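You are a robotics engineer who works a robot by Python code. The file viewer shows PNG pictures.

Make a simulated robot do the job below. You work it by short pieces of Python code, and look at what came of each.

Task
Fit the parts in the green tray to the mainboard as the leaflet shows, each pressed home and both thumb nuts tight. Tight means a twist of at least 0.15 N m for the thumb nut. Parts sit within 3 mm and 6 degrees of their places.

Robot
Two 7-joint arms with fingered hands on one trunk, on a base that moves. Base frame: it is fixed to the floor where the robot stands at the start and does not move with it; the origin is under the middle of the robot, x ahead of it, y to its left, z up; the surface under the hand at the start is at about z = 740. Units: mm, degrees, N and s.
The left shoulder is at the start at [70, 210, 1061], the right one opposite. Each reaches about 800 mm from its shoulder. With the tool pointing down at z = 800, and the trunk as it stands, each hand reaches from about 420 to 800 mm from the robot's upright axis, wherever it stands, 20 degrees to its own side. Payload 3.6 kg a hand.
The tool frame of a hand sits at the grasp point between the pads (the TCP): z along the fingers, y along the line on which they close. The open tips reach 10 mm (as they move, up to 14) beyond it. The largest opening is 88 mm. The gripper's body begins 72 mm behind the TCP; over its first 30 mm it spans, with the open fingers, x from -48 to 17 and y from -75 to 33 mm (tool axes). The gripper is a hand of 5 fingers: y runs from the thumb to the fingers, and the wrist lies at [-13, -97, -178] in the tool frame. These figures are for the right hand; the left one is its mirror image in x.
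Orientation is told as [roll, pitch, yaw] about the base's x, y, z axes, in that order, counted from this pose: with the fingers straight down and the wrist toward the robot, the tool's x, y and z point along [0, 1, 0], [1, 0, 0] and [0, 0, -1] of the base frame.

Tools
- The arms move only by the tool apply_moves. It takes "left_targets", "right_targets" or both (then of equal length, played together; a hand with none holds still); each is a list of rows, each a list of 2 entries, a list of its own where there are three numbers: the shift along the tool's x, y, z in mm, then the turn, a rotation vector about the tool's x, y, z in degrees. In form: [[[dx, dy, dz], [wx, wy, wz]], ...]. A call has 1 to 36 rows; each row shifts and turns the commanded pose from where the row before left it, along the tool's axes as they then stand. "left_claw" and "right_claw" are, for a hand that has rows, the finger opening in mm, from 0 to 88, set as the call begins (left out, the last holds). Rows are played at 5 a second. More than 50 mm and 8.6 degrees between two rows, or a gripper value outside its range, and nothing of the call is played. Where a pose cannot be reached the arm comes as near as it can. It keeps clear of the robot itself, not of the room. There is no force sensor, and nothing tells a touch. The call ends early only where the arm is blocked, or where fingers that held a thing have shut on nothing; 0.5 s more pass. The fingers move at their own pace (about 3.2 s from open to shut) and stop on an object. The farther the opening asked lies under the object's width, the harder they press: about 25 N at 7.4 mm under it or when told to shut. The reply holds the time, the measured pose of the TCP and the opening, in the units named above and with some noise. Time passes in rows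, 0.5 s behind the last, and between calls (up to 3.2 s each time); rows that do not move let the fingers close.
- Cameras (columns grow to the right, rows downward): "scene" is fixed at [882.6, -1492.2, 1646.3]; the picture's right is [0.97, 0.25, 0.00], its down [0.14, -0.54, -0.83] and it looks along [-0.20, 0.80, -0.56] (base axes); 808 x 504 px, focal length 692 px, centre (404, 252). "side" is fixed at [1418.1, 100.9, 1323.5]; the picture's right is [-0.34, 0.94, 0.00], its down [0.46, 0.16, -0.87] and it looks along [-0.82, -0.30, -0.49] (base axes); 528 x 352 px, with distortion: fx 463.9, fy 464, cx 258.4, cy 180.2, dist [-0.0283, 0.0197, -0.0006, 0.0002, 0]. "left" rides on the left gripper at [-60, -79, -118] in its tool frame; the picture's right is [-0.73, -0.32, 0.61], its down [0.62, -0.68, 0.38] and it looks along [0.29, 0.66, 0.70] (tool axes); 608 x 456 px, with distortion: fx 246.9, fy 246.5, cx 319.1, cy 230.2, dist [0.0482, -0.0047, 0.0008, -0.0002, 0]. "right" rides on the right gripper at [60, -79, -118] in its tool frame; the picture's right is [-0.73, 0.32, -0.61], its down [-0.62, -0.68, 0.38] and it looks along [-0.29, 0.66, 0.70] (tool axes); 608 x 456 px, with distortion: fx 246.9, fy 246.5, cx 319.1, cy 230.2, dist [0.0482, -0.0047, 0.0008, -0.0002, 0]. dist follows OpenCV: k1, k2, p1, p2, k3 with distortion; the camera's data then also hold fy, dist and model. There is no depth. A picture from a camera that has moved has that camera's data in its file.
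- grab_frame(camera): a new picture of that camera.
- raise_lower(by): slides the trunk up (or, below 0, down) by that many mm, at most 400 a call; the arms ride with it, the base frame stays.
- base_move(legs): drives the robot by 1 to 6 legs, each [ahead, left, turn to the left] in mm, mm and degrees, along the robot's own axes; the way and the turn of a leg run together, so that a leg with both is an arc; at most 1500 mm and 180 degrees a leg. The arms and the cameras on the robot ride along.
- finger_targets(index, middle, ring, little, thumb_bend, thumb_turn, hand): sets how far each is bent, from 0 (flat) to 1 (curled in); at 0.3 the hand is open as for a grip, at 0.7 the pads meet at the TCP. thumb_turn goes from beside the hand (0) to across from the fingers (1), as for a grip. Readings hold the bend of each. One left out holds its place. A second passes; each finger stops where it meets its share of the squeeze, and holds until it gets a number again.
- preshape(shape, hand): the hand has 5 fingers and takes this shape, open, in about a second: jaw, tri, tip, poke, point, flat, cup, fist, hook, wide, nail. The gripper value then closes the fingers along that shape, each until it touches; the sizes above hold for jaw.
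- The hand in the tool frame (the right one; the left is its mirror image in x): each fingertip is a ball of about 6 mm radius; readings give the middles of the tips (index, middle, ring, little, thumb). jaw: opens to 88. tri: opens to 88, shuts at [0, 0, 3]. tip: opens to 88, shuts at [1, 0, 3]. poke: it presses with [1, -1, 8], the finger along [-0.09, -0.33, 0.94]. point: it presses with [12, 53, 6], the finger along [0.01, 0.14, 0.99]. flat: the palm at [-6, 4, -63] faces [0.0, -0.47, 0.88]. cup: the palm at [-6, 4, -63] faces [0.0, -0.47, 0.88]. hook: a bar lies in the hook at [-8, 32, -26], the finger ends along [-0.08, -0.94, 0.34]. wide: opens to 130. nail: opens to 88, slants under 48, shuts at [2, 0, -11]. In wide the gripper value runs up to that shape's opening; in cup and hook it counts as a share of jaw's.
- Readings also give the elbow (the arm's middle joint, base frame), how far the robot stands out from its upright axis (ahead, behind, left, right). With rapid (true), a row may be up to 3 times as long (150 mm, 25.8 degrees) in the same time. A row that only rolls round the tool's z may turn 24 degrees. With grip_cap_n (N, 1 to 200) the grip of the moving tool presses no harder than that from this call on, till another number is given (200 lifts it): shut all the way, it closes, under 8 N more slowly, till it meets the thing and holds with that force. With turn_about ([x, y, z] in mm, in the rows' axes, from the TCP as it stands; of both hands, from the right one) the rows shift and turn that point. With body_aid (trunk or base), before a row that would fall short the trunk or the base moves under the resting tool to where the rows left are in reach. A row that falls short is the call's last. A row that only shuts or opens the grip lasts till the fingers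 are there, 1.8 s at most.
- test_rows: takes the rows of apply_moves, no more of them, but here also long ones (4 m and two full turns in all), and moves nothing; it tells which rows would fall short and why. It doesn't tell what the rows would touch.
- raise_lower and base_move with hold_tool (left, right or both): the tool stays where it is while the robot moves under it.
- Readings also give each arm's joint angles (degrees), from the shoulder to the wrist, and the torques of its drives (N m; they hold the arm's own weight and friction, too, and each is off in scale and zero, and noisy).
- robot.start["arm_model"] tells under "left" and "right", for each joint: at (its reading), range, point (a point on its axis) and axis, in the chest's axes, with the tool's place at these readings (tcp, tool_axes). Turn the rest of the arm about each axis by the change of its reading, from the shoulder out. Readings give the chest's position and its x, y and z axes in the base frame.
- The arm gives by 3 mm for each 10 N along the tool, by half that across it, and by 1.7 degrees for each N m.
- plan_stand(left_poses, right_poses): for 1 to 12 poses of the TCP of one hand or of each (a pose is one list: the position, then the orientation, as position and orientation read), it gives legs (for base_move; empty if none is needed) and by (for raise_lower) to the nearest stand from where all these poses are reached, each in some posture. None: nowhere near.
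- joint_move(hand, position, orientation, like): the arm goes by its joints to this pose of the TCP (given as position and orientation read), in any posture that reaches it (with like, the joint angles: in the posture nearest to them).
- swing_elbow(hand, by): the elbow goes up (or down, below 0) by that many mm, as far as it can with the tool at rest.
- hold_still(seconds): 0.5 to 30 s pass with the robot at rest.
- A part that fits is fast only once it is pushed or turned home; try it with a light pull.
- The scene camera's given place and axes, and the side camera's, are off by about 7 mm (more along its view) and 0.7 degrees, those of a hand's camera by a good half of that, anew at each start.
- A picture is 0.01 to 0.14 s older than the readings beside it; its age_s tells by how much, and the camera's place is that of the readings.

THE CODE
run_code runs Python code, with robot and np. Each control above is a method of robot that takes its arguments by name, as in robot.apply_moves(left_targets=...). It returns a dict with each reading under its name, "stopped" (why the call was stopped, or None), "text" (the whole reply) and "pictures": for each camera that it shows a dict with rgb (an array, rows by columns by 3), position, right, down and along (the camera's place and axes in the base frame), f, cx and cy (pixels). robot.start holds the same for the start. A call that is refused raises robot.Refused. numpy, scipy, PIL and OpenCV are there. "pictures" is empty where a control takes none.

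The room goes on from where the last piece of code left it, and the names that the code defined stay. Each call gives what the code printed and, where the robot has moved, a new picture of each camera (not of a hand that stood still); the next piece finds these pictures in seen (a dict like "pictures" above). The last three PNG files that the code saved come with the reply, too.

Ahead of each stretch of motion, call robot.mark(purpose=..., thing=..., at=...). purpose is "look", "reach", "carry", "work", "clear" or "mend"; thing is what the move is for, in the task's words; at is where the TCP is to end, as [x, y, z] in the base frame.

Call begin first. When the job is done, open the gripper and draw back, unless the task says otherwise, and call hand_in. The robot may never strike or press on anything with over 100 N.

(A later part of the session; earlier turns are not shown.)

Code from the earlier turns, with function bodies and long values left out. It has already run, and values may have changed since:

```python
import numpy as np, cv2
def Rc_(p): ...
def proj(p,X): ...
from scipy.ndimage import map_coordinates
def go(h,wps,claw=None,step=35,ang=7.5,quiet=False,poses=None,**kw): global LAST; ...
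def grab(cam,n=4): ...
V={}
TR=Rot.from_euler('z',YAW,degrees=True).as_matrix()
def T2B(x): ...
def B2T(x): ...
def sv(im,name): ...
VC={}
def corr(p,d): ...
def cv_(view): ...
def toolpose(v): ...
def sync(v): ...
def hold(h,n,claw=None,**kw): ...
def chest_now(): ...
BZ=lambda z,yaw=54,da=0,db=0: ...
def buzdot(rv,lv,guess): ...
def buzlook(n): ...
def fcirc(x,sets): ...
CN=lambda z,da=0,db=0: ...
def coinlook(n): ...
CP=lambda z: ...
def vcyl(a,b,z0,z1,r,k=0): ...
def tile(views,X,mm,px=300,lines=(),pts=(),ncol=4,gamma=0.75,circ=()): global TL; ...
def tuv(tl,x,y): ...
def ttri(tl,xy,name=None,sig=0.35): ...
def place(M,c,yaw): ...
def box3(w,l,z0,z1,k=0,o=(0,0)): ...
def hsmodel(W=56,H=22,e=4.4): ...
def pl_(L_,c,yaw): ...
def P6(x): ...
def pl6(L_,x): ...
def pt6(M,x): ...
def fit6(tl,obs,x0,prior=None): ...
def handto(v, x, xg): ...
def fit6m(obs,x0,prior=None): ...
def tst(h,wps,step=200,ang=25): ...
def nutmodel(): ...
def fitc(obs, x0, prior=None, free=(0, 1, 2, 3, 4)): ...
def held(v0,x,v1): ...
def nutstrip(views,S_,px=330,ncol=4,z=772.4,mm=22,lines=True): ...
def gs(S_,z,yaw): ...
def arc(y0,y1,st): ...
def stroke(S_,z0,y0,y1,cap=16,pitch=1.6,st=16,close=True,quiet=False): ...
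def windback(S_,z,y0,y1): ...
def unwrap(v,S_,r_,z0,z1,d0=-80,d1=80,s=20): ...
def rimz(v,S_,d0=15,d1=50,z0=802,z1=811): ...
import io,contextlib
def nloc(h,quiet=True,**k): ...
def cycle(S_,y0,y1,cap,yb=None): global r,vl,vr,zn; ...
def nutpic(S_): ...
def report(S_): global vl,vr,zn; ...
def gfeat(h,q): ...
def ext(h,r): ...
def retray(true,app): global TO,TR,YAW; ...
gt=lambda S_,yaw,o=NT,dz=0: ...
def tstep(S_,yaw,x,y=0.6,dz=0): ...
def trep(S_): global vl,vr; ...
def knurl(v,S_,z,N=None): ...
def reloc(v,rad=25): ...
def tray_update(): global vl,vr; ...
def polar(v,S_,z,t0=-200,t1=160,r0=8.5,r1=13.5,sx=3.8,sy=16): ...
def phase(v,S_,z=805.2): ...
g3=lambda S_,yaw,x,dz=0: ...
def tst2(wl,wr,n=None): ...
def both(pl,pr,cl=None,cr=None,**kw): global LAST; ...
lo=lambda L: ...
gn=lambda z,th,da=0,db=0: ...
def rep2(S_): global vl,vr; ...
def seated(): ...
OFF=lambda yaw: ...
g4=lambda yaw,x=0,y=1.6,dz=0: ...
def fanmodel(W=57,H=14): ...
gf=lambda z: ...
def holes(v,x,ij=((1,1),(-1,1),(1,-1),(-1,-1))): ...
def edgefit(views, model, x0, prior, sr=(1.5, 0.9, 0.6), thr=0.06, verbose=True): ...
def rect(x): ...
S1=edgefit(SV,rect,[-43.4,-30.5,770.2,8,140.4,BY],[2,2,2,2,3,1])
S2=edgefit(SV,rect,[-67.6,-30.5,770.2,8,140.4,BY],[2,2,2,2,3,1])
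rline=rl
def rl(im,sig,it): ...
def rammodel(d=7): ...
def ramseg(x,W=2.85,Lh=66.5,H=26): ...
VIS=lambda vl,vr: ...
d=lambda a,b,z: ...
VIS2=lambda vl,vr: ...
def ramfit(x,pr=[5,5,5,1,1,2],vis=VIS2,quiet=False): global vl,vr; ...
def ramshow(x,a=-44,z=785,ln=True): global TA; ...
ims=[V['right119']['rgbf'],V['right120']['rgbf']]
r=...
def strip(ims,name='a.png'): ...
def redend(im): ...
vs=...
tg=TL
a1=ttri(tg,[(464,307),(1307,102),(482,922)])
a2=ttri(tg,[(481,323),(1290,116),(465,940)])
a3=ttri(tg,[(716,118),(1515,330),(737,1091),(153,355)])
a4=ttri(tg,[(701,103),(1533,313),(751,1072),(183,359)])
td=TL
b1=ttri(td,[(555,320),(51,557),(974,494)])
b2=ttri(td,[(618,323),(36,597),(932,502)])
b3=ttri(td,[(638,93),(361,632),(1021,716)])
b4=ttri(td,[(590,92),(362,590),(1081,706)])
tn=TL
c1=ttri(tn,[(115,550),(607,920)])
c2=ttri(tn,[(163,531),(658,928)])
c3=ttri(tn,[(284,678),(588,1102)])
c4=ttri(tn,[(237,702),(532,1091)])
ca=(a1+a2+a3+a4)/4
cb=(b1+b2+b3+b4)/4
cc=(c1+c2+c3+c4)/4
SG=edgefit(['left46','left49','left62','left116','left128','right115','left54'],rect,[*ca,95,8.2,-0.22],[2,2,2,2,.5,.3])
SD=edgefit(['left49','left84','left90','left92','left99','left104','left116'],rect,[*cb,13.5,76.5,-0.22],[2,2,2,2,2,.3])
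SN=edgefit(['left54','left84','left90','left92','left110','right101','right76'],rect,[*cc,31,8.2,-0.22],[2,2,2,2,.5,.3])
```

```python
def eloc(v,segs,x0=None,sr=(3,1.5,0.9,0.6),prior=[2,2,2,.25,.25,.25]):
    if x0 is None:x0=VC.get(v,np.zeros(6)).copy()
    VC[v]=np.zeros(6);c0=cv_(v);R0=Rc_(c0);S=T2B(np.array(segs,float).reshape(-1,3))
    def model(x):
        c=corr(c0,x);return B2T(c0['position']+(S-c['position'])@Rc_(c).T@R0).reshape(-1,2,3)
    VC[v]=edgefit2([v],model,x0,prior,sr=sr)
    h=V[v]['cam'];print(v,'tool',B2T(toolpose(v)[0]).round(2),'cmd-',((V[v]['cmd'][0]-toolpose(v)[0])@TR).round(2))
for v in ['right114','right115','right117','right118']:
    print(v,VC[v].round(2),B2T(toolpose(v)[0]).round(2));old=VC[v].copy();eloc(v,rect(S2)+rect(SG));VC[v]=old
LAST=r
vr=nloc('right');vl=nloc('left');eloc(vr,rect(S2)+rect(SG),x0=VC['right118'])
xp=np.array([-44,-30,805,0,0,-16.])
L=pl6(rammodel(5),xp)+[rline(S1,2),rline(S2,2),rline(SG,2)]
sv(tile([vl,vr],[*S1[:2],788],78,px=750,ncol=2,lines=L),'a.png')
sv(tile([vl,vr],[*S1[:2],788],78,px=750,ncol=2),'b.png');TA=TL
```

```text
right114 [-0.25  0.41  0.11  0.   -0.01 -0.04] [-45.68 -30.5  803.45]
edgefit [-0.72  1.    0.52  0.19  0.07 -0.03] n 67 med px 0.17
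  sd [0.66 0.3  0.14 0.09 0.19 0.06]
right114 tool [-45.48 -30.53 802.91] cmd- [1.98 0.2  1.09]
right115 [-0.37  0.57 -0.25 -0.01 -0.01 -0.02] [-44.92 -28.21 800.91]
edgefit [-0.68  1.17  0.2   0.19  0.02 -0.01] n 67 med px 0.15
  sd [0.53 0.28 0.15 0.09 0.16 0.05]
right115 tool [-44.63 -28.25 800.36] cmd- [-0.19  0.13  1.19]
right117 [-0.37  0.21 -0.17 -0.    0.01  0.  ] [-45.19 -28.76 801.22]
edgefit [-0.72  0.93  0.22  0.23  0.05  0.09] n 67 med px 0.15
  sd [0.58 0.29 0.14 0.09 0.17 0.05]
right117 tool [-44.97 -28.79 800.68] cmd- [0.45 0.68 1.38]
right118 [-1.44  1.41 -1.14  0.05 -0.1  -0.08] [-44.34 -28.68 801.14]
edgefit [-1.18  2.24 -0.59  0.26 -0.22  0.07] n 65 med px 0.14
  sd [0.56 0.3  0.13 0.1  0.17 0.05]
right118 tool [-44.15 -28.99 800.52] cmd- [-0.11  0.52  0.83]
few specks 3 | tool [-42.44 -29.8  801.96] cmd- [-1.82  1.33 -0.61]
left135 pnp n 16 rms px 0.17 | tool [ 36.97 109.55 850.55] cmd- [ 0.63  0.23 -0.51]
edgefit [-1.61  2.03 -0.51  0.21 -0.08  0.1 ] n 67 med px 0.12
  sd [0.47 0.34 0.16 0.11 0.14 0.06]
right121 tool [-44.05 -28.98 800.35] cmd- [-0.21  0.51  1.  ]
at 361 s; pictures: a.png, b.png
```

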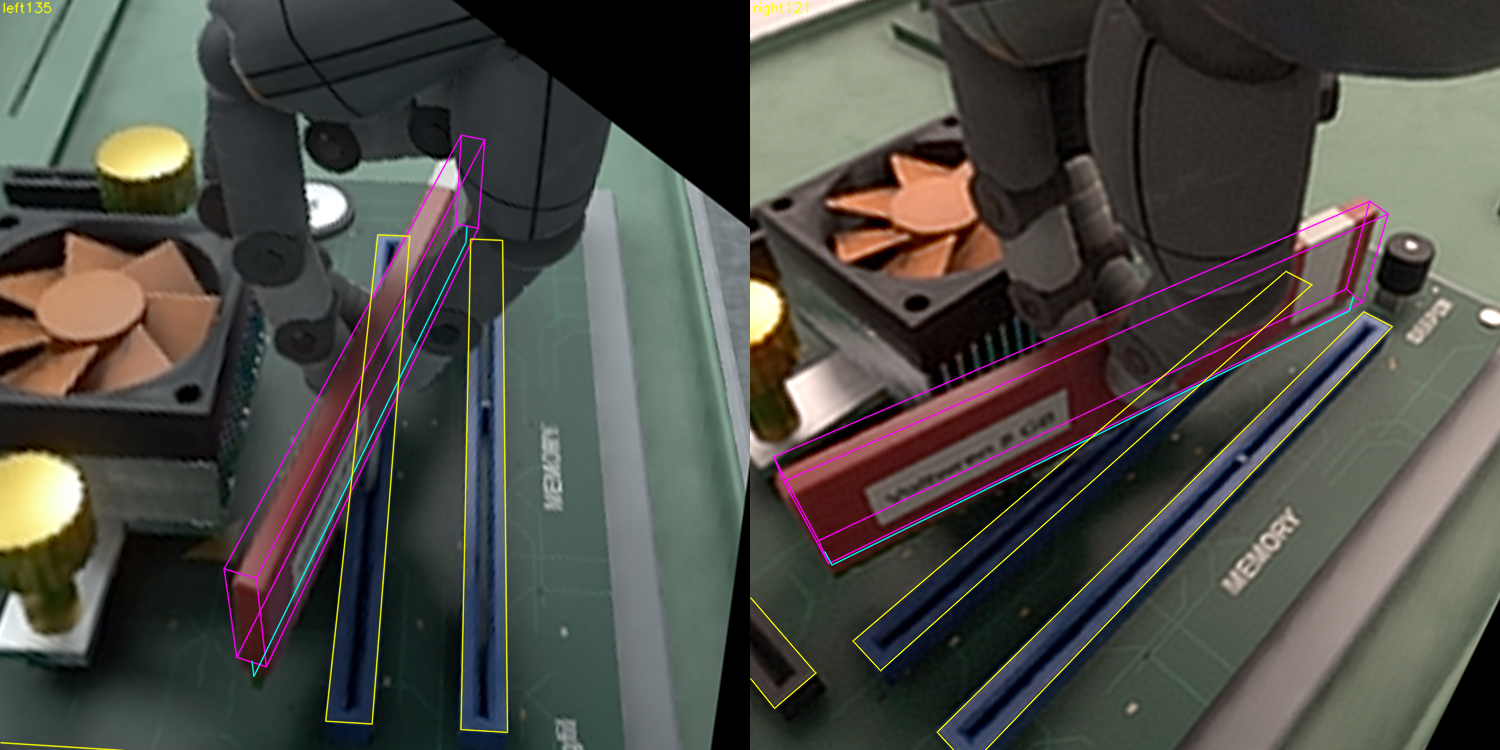

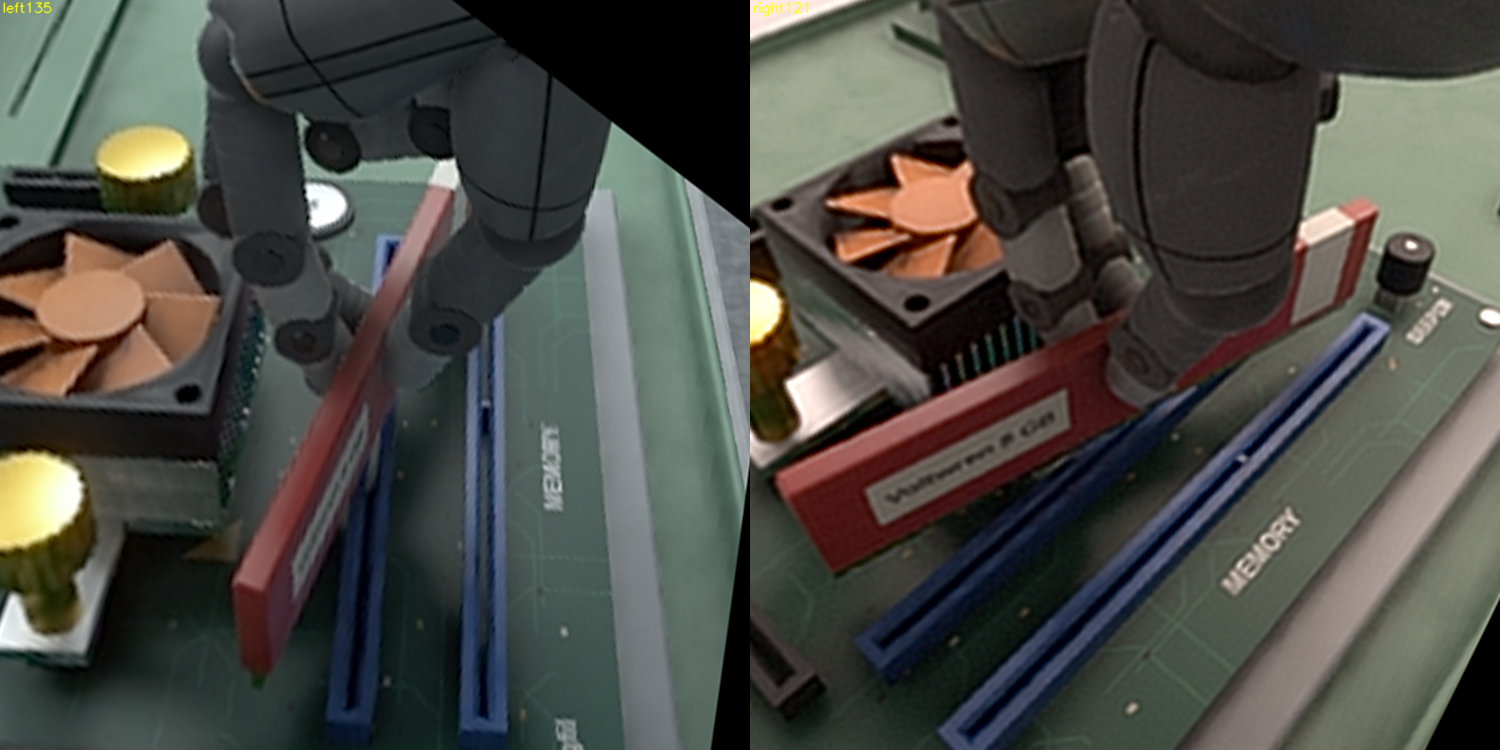

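```python
obs=[((2.85,66.5,0),(232,582)),((-2.85,66.5,0),(263,590)),((2.85,66.5,-26.5),(243,668)),((-2.85,66.5,-26.5),(273,673)),
((2.85,66.5,0),(777,473)),((-2.85,66.5,0),(790,495)),((-2.85,66.5,-26.5),(836,572)),((2.85,-66.5,0),(1360,195)),((-2.85,-66.5,0),(1379,207)),((-2.85,-66.5,-26.5),(1352,296))]
xm=fit6(TA,obs,xp)
xm1=edgefit2([vl,vr],ramseg,np.r_[xm,2.9,66.4,26.8],[1,1,1,.5,1,1]+[.03,.1,.2],vis=VIS(vl,vr))
xm=(xm+xm1[:6])/2;v0=vr
sync(vr)
G1=handto(v0,xm,[S1[0],S1[1],805.2,0,0,-11])
G=handto(v0,xm,[S1[0],S1[1],804.5,0,0,-0.22]);print(B2T(G[0]))
tst('right',[G,(G[0]+d(0,0,-18),G[1])])
robot.mark(purpose='mend',thing='first memory module',at=[float(x) for x in G[0]])
r=go('right',[G1,G],step=2,ang=3)
def ramfit(x,v0=None,pr=[5,5,5,1,1,2],vis=VIS,segs=None):
    global vl,vr
    pv=vr;vr=nloc('right');vl=nloc('left');eloc(vr,segs or rect(S2)+rect(SG),x0=VC.get(vr,VC[pv]))
    if v0:x=held(v0,x[:6],vr);print('pred',x.round(2))
    x=edgefit2([vl,vr],ramseg,np.r_[x[:6],2.9,66.4,26.8],list(pr)+[.03,.1,.2],vis=vis(vl,vr),sr=(2,1.2,0.8,0.6))[:6]
    print('  ends',pt6([[0,66.3,-31],[0,-66.3,-31]],x).round(2).tolist());return x
xm=ramfit(xm,v0);ramshow(xm)
```

```text
pose [-43.3  -29.91 803.88  -1.08  -1.1  -14.26] +- [0.12 0.11 0.16 0.11 0.35 0.09] res px [0.2 0.3 0.4 0.5 0.5 0.3 0.5 0.1 0.3 0.4]
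edgefit [-43.52 -29.32 803.99  -0.92  -1.11 -14.42   2.81  66.28  28.1 ] n 156 med px 0.18
  sd [0.06 0.15 0.12 0.12 0.31 0.08 0.03 0.13 0.25]
[-44.35 -29.81 800.94]
2 rows: every row is in reach
t 362.4 stopped None
right pos [511.9, 22.5, 801.3] ori [-1.7, -4.0, -16.1] gap 0.2 | cmd [512.8  22.1 800.9] [ -1.5  -4.2 -15.4]
   q [105.3, -12.0, -116.3, 106.8, 59.2, -79.3, 124.8] tau [11.44, 3.59, 4.39, -1.05, -0.65, -0.29, -0.09]
   tips [[7.7, 4.6, 4.0], [-8.4, 6.1, 2.4], [-21.3, -2.7, -55.0], [-30.9, -5.4, -58.7], [-1.2, -8.0, 2.1]]
right122 pnp n 4 rms px 0.07 | tool [-45.22 -29.68 801.33] cmd- [ 0.87 -0.13 -0.39]
left136 pnp n 20 rms px 0.19 | tool [ 36.84 109.61 850.59] cmd- [ 0.76  0.17 -0.56]
edgefit [-0.64  0.86  0.84  0.25  0.03 -0.  ] n 67 med px 0.17
  sd [0.56 0.3  0.15 0.09 0.17 0.06]
right122 tool [-44.87 -29.73 800.57] cmd- [ 0.52 -0.08  0.37]
pred [-44.03 -30.25 804.14  -0.1   -0.05  -0.68]
edgefit [-44.69 -29.89 802.74  -1.48  -4.54  -0.56   2.32  65.38  27.07] n 105 med px 0.40
  sd [0.06 0.19 0.15 0.18 0.26 0.07 0.04 0.17 0.31]
  ends [[-41.45, 35.56, 770.14], [-43.03, -96.99, 773.56]]
at 362 s; pictures: scene, right, side, b.png
```

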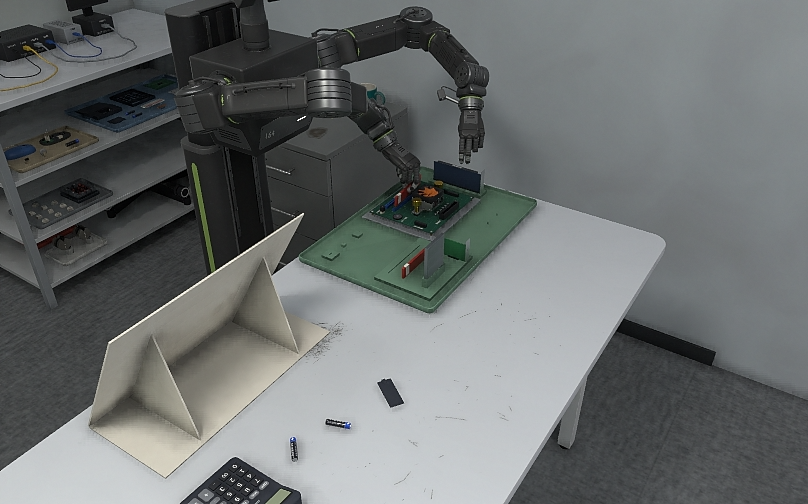

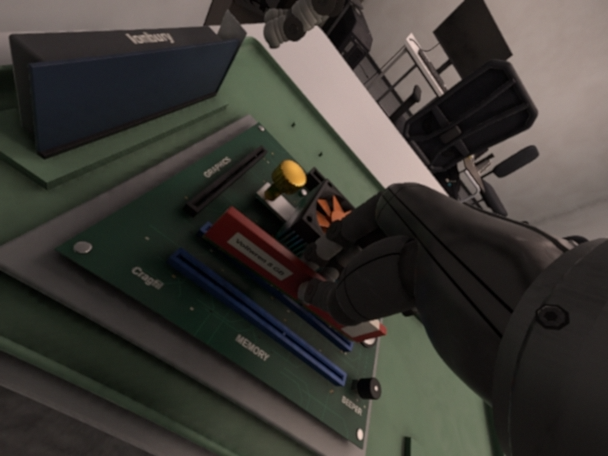

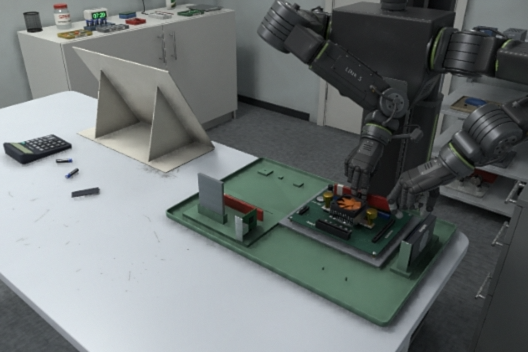

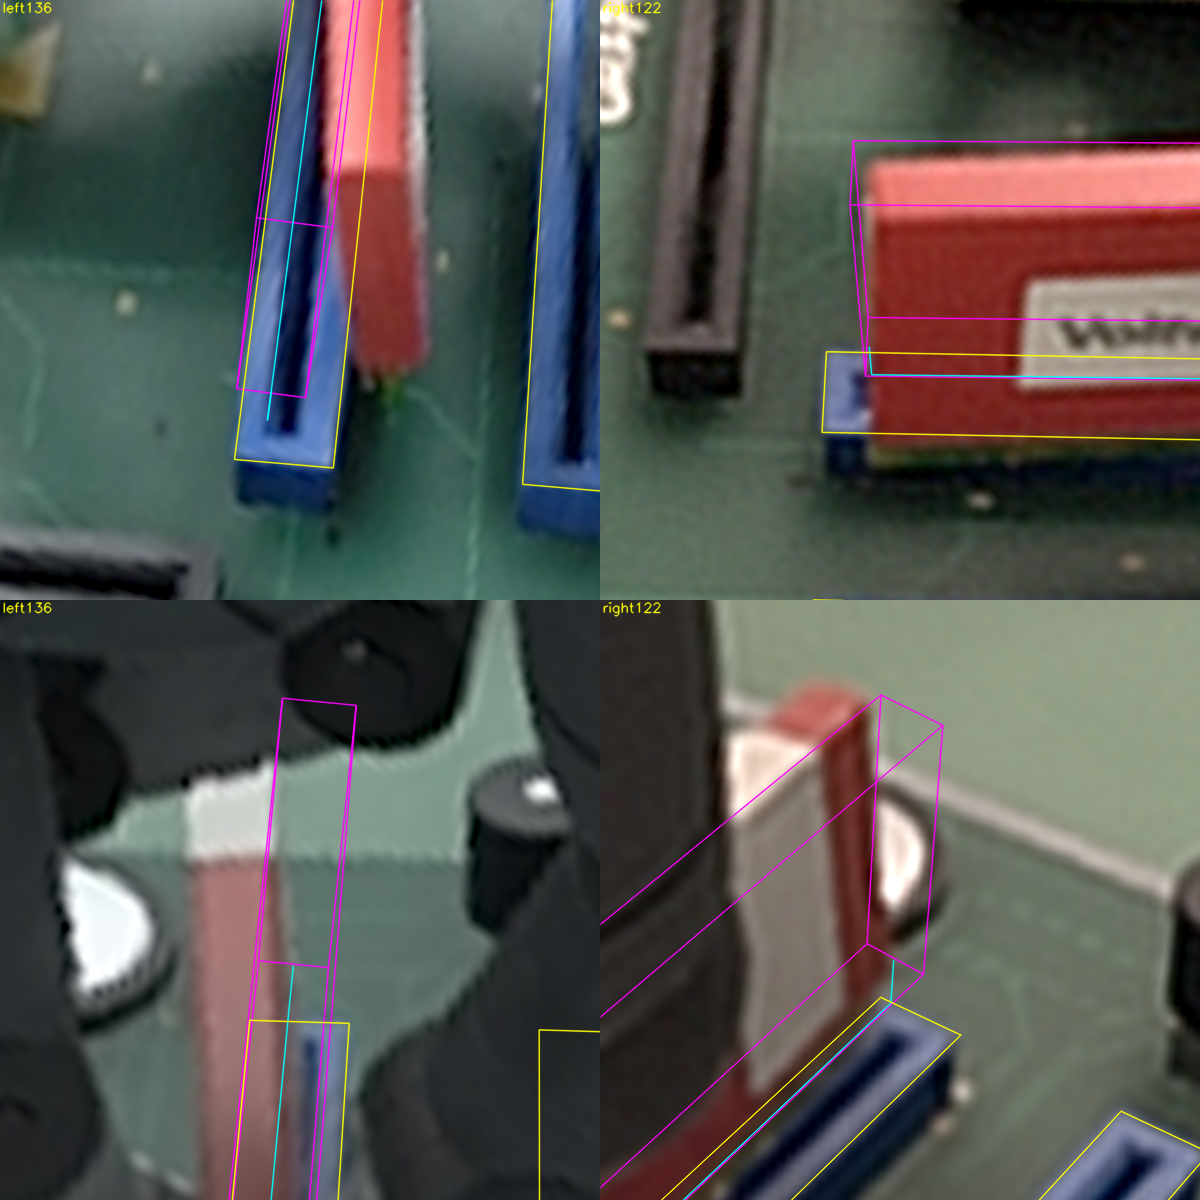

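```python
def label(im):
    im=np.array(im,float);m=((im[...,0]>1.5*im[...,1])&(im[...,0]>1.5*im[...,2])&(im[...,0]>20)).astype(np.uint8);m[:190]=0;m[:,310:]=0;m[:,:170]=0;m[310:]=0
    from scipy.ndimage import binary_fill_holes,label as lab_
    h=binary_fill_holes(m)&(m==0);l,n=lab_(h)
    if n==0:return None
    k=np.bincount(l.ravel())[1:].argmax()+1;y,x=np.nonzero(l==k);C=np.cov(x,y);return len(x),float(round(x.mean(),2)),float(round(y.mean(),2)),float(round(np.degrees(0.5*np.arctan2(2*C[0,1],C[0,0]-C[1,1])),1))
for i in range(110,123):print(i,label(V['right%d'%i]['raw']),V['right%d'%i]['rd']['t'])
r=hold('right',2,grip_cap_n=16)
ims=[]
for i in range(4):
    g=grab('right',3);ims.append(g['rgbf']);print(r['t'],label(g['rgbf']),r['right_finger_gap'],[r['right_fingertips'][k] for k in (0,1,4)])
    if i<3: r=robot.hold_still(seconds=0.8)
strip(ims)
```

```text
110 (601, 242.4, 267.27, 34.7) 342.2
111 (776, 258.81, 253.98, 36.4) 343.5
112 (812, 260.16, 254.34, 36.6) 345.2
113 (846, 260.89, 254.17, 37.1) 346.3
114 (817, 260.57, 255.4, 36.1) 350.7
115 (817, 260.59, 255.48, 36.1) 351.7
116 (808, 256.93, 266.26, 23.7) 353.5
117 (823, 256.12, 263.51, 26.6) 354.9
118 (837, 256.34, 261.42, 28.5) 356.2
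119 (843, 256.46, 261.5, 28.5) 356.2
120 (816, 260.36, 249.23, 41.7) 356.2
121 (831, 259.84, 250.72, 40.0) 360.7
122 (946, 259.06, 256.18, 35.3) 362.4
t 363.3 stopped None
right pos [513.6, 22.3, 800.2] ori [-1.5, -4.3, -15.7] gap 0.4 | cmd [512.8  22.1 800.9] [ -1.5  -4.2 -15.4]
   q [105.3, -12.0, -116.4, 107.0, 58.7, -79.1, 124.9] tau [11.37, 2.37, 4.56, -0.93, -0.29, -0.29, -0.07]
   tips [[2.2, 4.4, 2.9], [-7.3, 5.2, 1.3], [-21.3, -2.7, -55.0], [-30.9, -5.4, -58.7], [-1.1, -7.7, 1.4]]
363.3 (786, 262.42, 254.74, 38.9) 0.4 [[2.2, 4.4, 2.9], [-7.3, 5.2, 1.3], [-1.1, -7.7, 1.4]]
364.1 (779, 262.9, 254.29, 39.5) 0.8 [[2.2, 4.4, 2.9], [-8.4, 5.0, 3.2], [-1.1, -7.7, 1.4]]
364.9 (732, 257.15, 264.65, 27.6) 0.7 [[6.9, 3.2, 3.3], [-8.3, 5.5, 3.4], [-2.6, -8.3, 2.4]]
365.7 (759, 257.66, 262.5, 28.9) 0.7 [[7.5, 4.5, 3.5], [-8.3, 5.5, 3.4], [-2.2, -7.8, 1.7]]
at 366 s; pictures: scene, side, a.png
```

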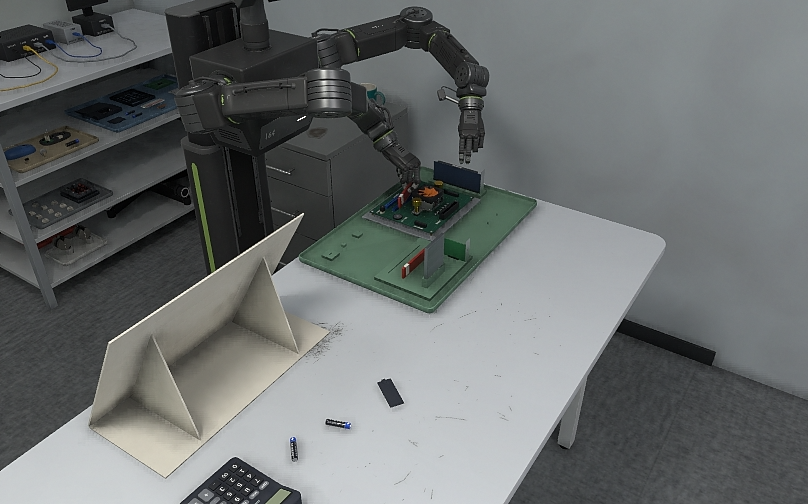

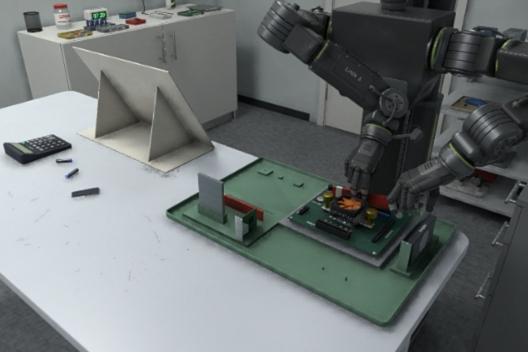

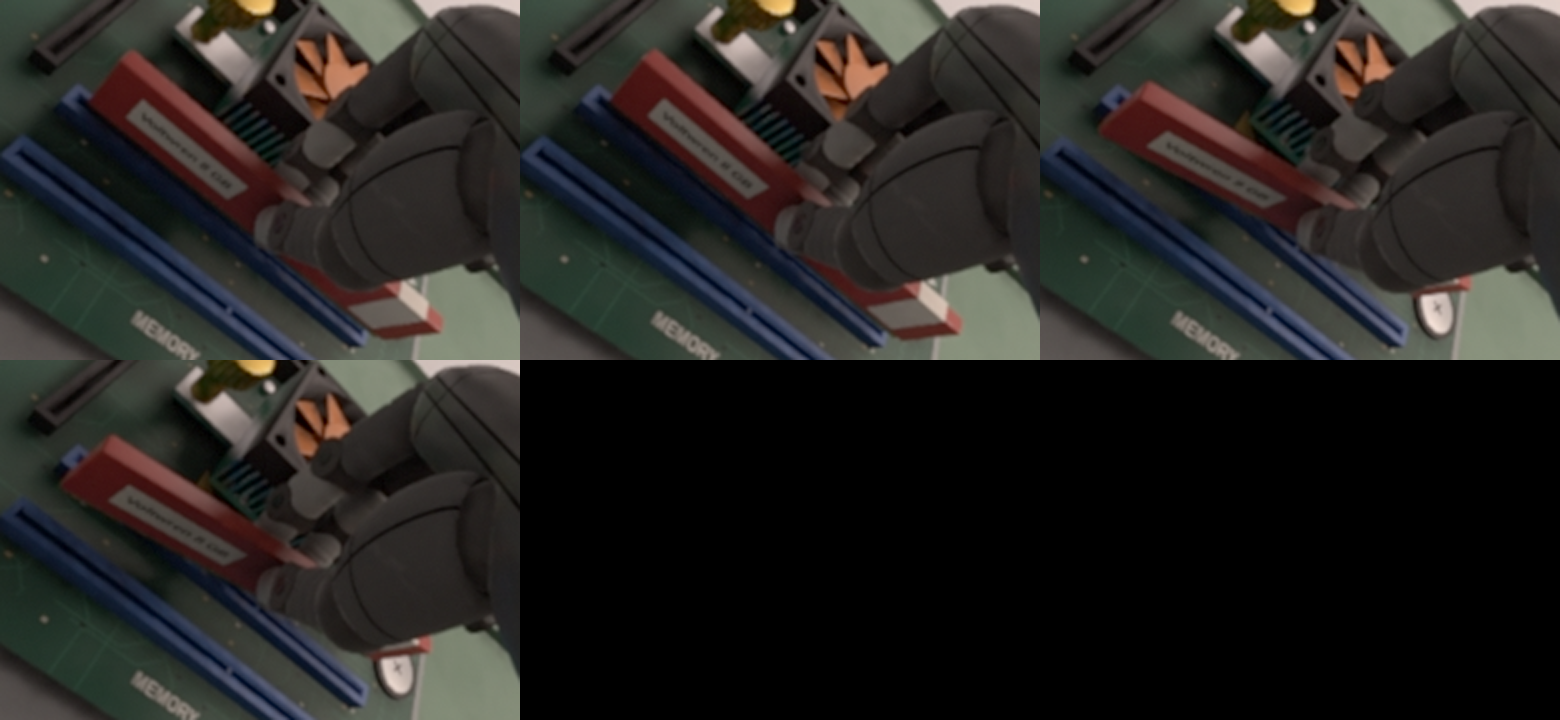

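```python
r=hold('right',2,grip_cap_n=8,quiet=True)
ims=[]
for i in range(6):
    g=grab('right',3);ims.append(g['rgbf']);print(r['t'],label(g['rgbf']),r['right_finger_gap'],[r['right_fingertips'][k] for k in (0,1,4)])
    if i<5: r=robot.hold_still(seconds=0.6)
LAST=r
strip(ims)
```

```text
366.7 (765, 256.88, 260.56, 30.8) 1.0 [[7.3, 4.0, 2.7], [-7.2, 5.8, 3.3], [-1.4, -8.6, 1.9]]
367.3 (798, 257.08, 258.35, 32.6) 0.5 [[6.6, 5.0, 4.4], [-7.1, 5.8, 2.7], [-1.4, -8.6, 1.9]]
367.9 (800, 257.09, 258.34, 32.6) 0.5 [[6.6, 5.0, 4.4], [-7.1, 5.8, 2.7], [-1.4, -8.6, 1.9]]
368.5 (799, 257.08, 258.34, 32.6) 0.5 [[6.6, 5.0, 4.4], [-7.1, 5.8, 2.7], [-1.4, -8.6, 1.9]]
369.1 (797, 257.12, 258.38, 32.7) 0.5 [[6.6, 5.0, 4.4], [-7.1, 5.8, 2.7], [-1.4, -8.6, 1.9]]
369.7 (798, 257.12, 258.1, 32.9) 0.4 [[6.6, 5.0, 4.4], [-7.1, 5.8, 2.7], [0.4, -9.2, 3.3]]
at 370 s; pictures: scene, side, a.png
```

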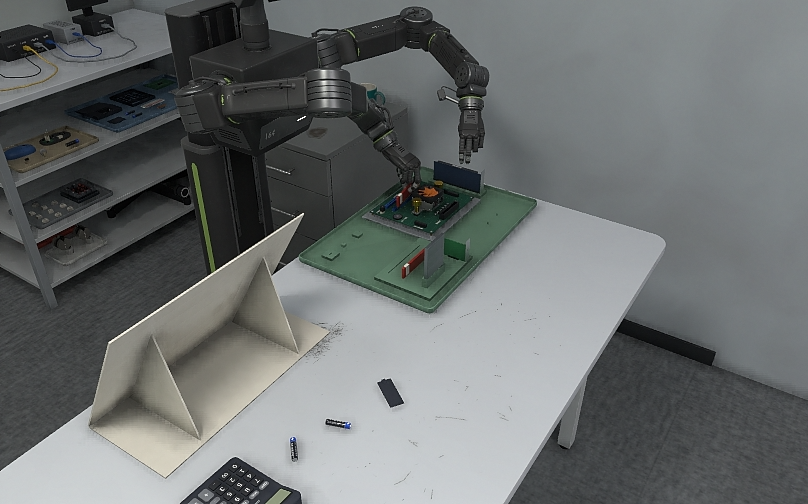

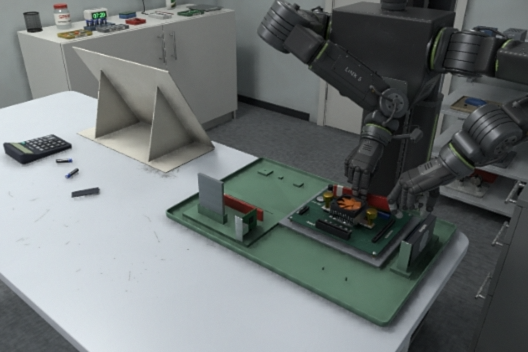

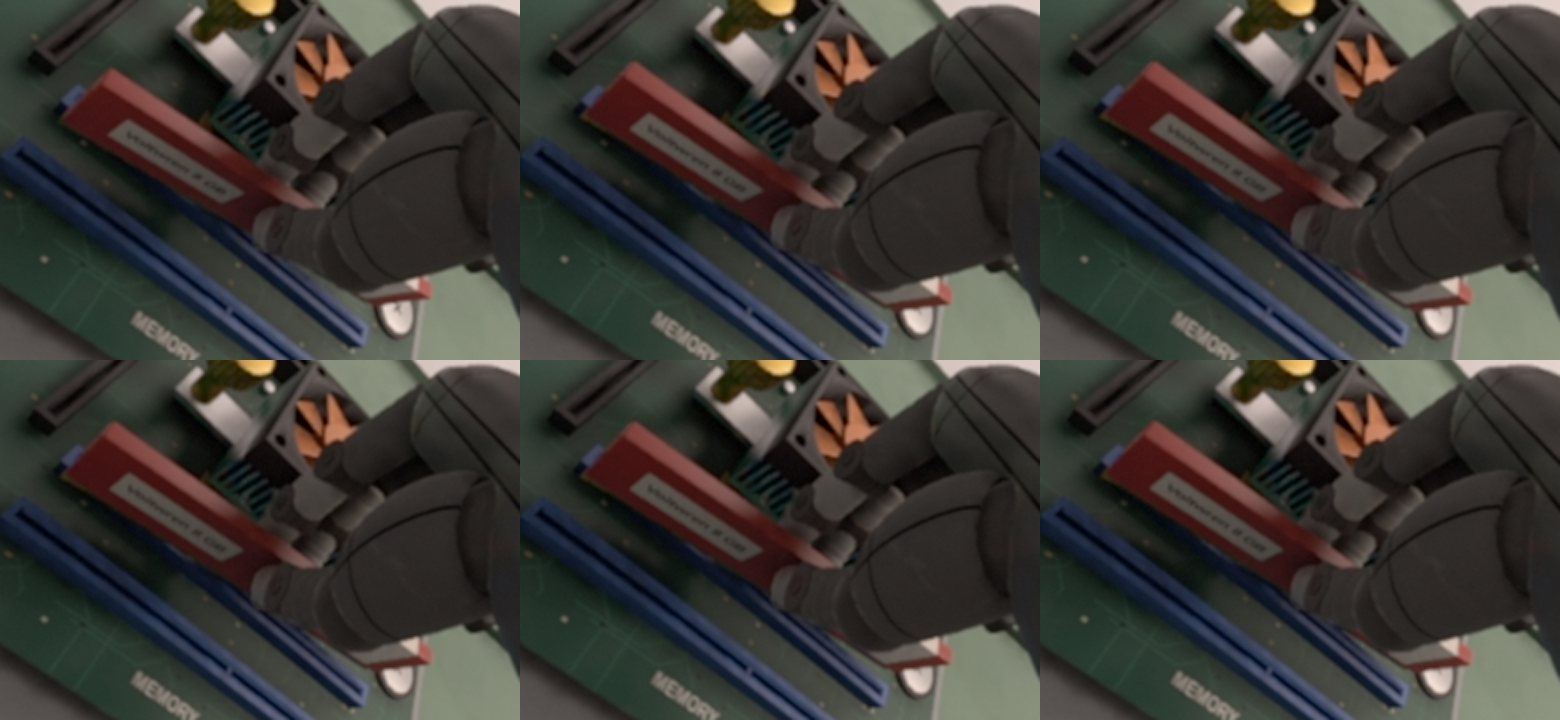

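```python
from scipy.optimize import minimize
def coarse(views,model,x0,vis,rng,n=600,feat=None,seed=0):
    feat=feat or (lambda im:np.log(im[...,0].clip(0,255)+10)-np.log(im[...,1].clip(0,255)+10))
    cams={v:cv_(v) for v in views};t=np.linspace(0.1,0.9,6)[:,None,None];rng=np.array(rng,float);x0=np.array(x0,float)
    def mk(sig):
        F={v:cv2.GaussianBlur(feat(V[v]['rgbf']).astype(np.float32),(0,0),sig) for v in views}
        def sc(x):
            S=np.array(model(x));s=0
            for v in views:
                P,Q=S[vis[v],0],S[vis[v],1];uv=proj(cams[v],T2B((P+t*(Q-P)).reshape(-1,3))).reshape(6,-1,2);dd=uv[-1]-uv[0];dd/=np.linalg.norm(dd,axis=1)[:,None];nn=np.c_[-dd[:,1],dd[:,0]]*sig
                m=lambda u:map_coordinates(F[v],[u[...,1],u[...,0]],order=1)
                s+=np.abs((m(uv+nn)-m(uv-nn)).mean(0)).sum()
            return -s
        return sc
    sc=mk(2.5);X=x0+np.random.RandomState(seed).uniform(-1,1,(n,len(x0)))*rng;X=X[np.argsort([sc(x) for x in X])[:3]];out=[]
    for x in X:
        for f in (sc,mk(1.0)):
            o=minimize(lambda y:f(y)+0.03*np.sum(((y-x0)/rng)**2),x,method='Nelder-Mead',options=dict(maxfev=250,initial_simplex=np.vstack([x,x+np.diag(np.minimum(rng,1))])));x=o.x
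        out.append((o.fun,x))
    out.sort(key=lambda o:o[0]);print('coarse',round(out[0][0],2),out[0][1].round(2));return out[0][1]
def ramfit(x,v0=None,pr=[2,2,2,1,1,1],vis=VIS,segs=None,rng=[2,2,2,2,5,12]):
    global vl,vr
    pv=vr;vr=nloc('right');vl=nloc('left')
    with contextlib.redirect_stdout(io.StringIO()) as f: eloc(vr,segs or rect(S2)+rect(SG),x0=VC.get(vr,VC[pv]))
    print(f.getvalue().split('\n')[-2],label(V[vr]['raw']))
    if v0:x=held(v0,x[:6],vr);print('pred',x.round(2))
    x=coarse([vl,vr],ramseg,x[:6],vis(vl,vr),rng)
    x=edgefit2([vl,vr],ramseg,np.r_[x[:6],2.9,66.4,26.8],list(pr)+[.03,.1,.2],vis=vis(vl,vr),sr=(1.2,0.8,0.6))[:6]
    print('  ends',pt6([[0,66.3,-31],[0,-66.3,-31]],x).round(2).tolist());return x
xm=ramfit(np.array([-44,-30,804,0,2,7.]),vis=VIS2);ramshow(xm)
```

```text
right123 pnp n 4 rms px 0.05 | tool [-44.54 -29.04 800.62] cmd- [ 0.19 -0.77  0.31]
left137 pnp n 16 rms px 0.18 | tool [ 36.98 109.58 850.5 ] cmd- [ 0.62  0.2  -0.46]
right123 tool [-43.44 -30.86 797.8 ] cmd- [-0.91  1.04  3.13] (796, 257.21, 258.13, 32.8)
coarse -4.7 [-43.94 -31.56 802.69   0.63  -1.79   7.86]
edgefit [-44.01 -31.95 801.86   1.47  -1.98   8.12   2.84  66.4   26.76] n 117 med px 0.20
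  sd [0.06 0.09 0.17 0.18 0.22 0.05 0.03 0.09 0.16]
  ends [[-52.48, 34.59, 772.59], [-33.63, -96.61, 769.18]]
at 370 s; pictures: b.png
```

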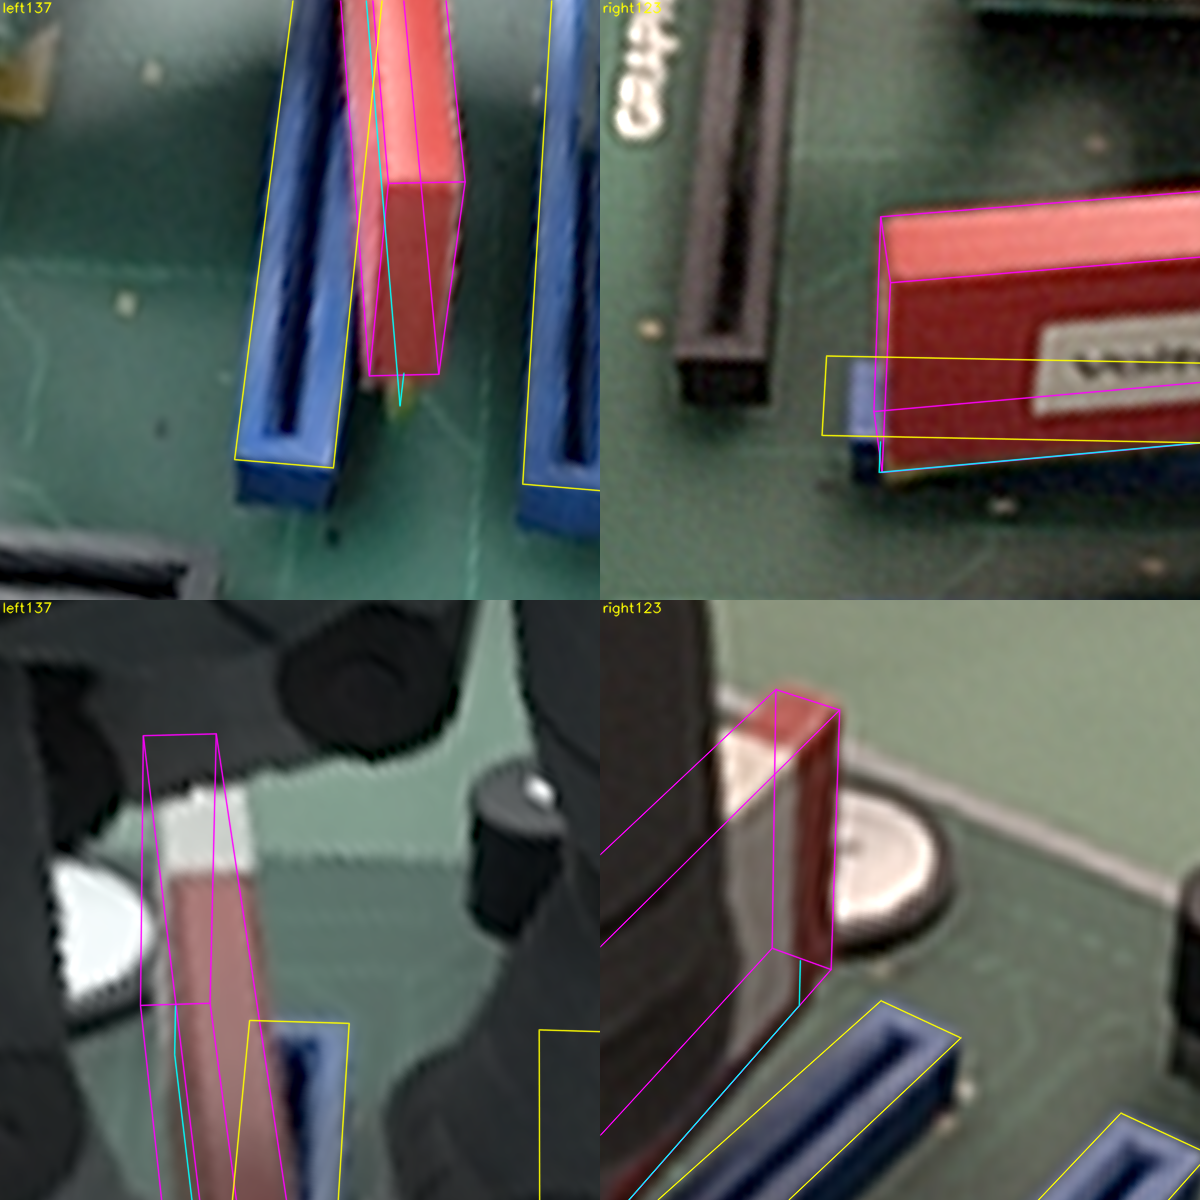

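```python
def ramfit(x,v0=None,pr=[2,2,2,1,1,1],vis=VIS,segs=None,rng=[2,2,2,2,5,12]):
    global vl,vr
    pv=vr;vr=nloc('right');vl=nloc('left')
    with contextlib.redirect_stdout(io.StringIO()) as f: eloc(vr,segs or rect(S2)+rect(SG),x0=VC.get(vr,VC[pv]),sr=(1.0,0.7) if vr in VC else (1.5,1.0,0.7),prior=[1,1,1,.15,.15,.15])
    print(f.getvalue().split('\n')[-2],label(V[vr]['raw']))
    if v0:x=held(v0,x[:6],vr);print('pred',x.round(2))
    x=coarse([vl,vr],ramseg,x[:6],vis(vl,vr),rng)
    x=edgefit2([vl,vr],ramseg,np.r_[x[:6],2.9,66.4,26.8],list(pr)+[.03,.1,.2],vis=vis(vl,vr),sr=(1.2,0.8,0.6))[:6]
    print('  ends',pt6([[0,66.3,-31],[0,-66.3,-31]],x).round(2).tolist());return x
xm=ramfit(np.array([-44,-30,804,0,-1,8.]),vis=VIS);ramshow(xm)
```

```text
right124 pnp n 4 rms px 0.05 | tool [-44.54 -29.04 800.58] cmd- [ 0.19 -0.77  0.35]
left138 pnp n 17 rms px 0.18 | tool [ 36.92 109.58 850.47] cmd- [ 0.68  0.21 -0.44]
right124 tool [-44.25 -29.07 800.22] cmd- [-0.09 -0.75  0.71] (798, 257.12, 258.1, 32.9)
coarse -5.43 [-44.05 -29.95 803.85   1.47  -0.47   7.66]
edgefit [-44.07 -30.33 803.22   2.01  -1.48   8.01   2.87  66.46  27.43] n 145 med px 0.18
  sd [0.06 0.11 0.09 0.09 0.25 0.05 0.03 0.1  0.23]
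  ends [[-52.72, 36.47, 774.58], [-34.14, -94.74, 769.92]]
at 370 s; pictures: b.png
```

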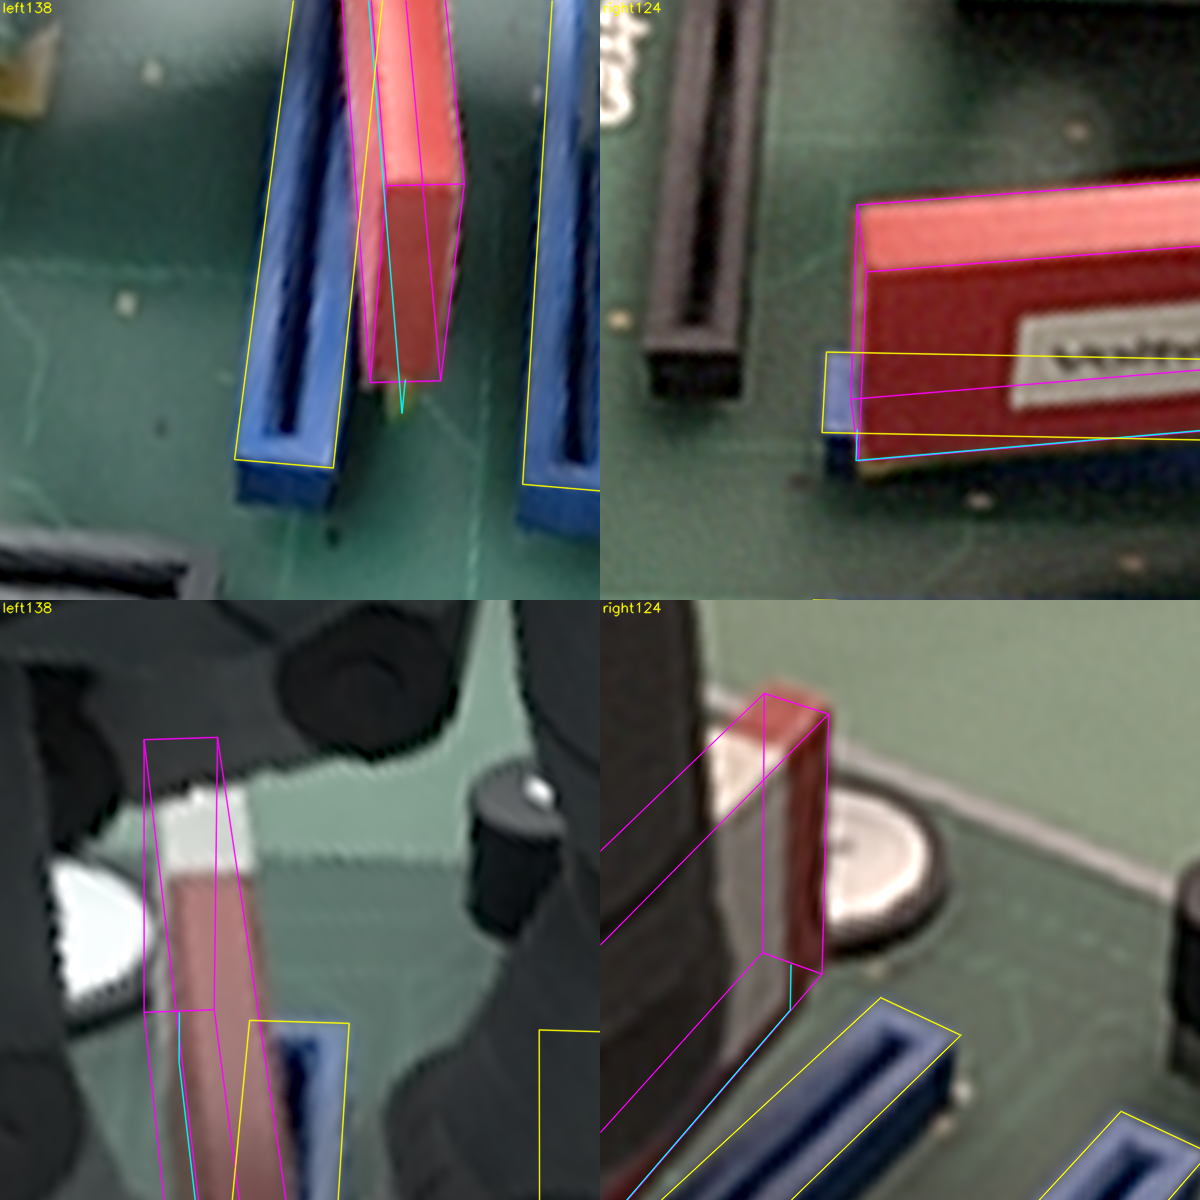

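```python
xm=np.array([-44.15,-30.2,803.5,1.6,-1.1,7.7]);v0=vr
sync(vr)
G1=handto(v0,xm,[S1[0],S1[1],805.0,0,0,5.5])
G=handto(v0,xm,[S1[0],S1[1],804.0,0,0,-0.22]);print(B2T(G[0]))
tst('right',[G,(G[0]+d(0,0,-18),G[1])])
robot.mark(purpose='mend',thing='first memory module',at=[float(x) for x in G[0]])
r=go('right',[G1,G,G],step=2,ang=3)
xm=ramfit(xm,v0,rng=[2,2,2,2,4,6]);ramshow(xm)
```

```text
[-43.51 -29.29 800.69]
2 rows: every row is in reach
t 370.8 stopped None
right pos [514.2, 21.9, 802.5] ori [-3.5, -3.4, -23.2] gap 0.2 | cmd [513.8  22.4 800.7] [ -3.3  -3.4 -23.3]
   q [107.1, -15.7, -117.0, 102.6, 66.4, -81.1, 127.8] tau [11.46, 2.98, 3.87, -1.27, -0.28, -0.23, -0.01]
   tips [[6.6, 5.0, 4.4], [-7.1, 5.8, 2.7], [-21.3, -2.7, -55.0], [-30.9, -5.4, -58.7], [1.2, -10.0, 3.0]]
few specks 3 | tool [-42.99 -29.61 802.34] cmd- [-0.52  0.32 -1.65]
left139 pnp n 18 rms px 0.16 | tool [ 36.91 109.56 850.59] cmd- [ 0.7   0.22 -0.55]
right125 tool [-43.62 -29.72 800.92] cmd- [ 0.11  0.43 -0.23] (848, 257.97, 254.51, 36.9)
pred [-43.62 -30.77 804.23  -0.02  -0.18   0.08]
coarse -6.01 [-43.63 -30.12 804.68   0.17   1.51  -3.61]
edgefit [-43.27 -30.43 803.85   0.21   2.3   -3.48   2.89  66.4   27.1 ] n 147 med px 0.18
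  sd [0.06 0.1  0.11 0.1  0.31 0.05 0.02 0.08 0.23]
  ends [[-40.47, 35.94, 773.13], [-48.55, -96.42, 772.63]]
at 371 s; pictures: scene, right, side, b.png
```

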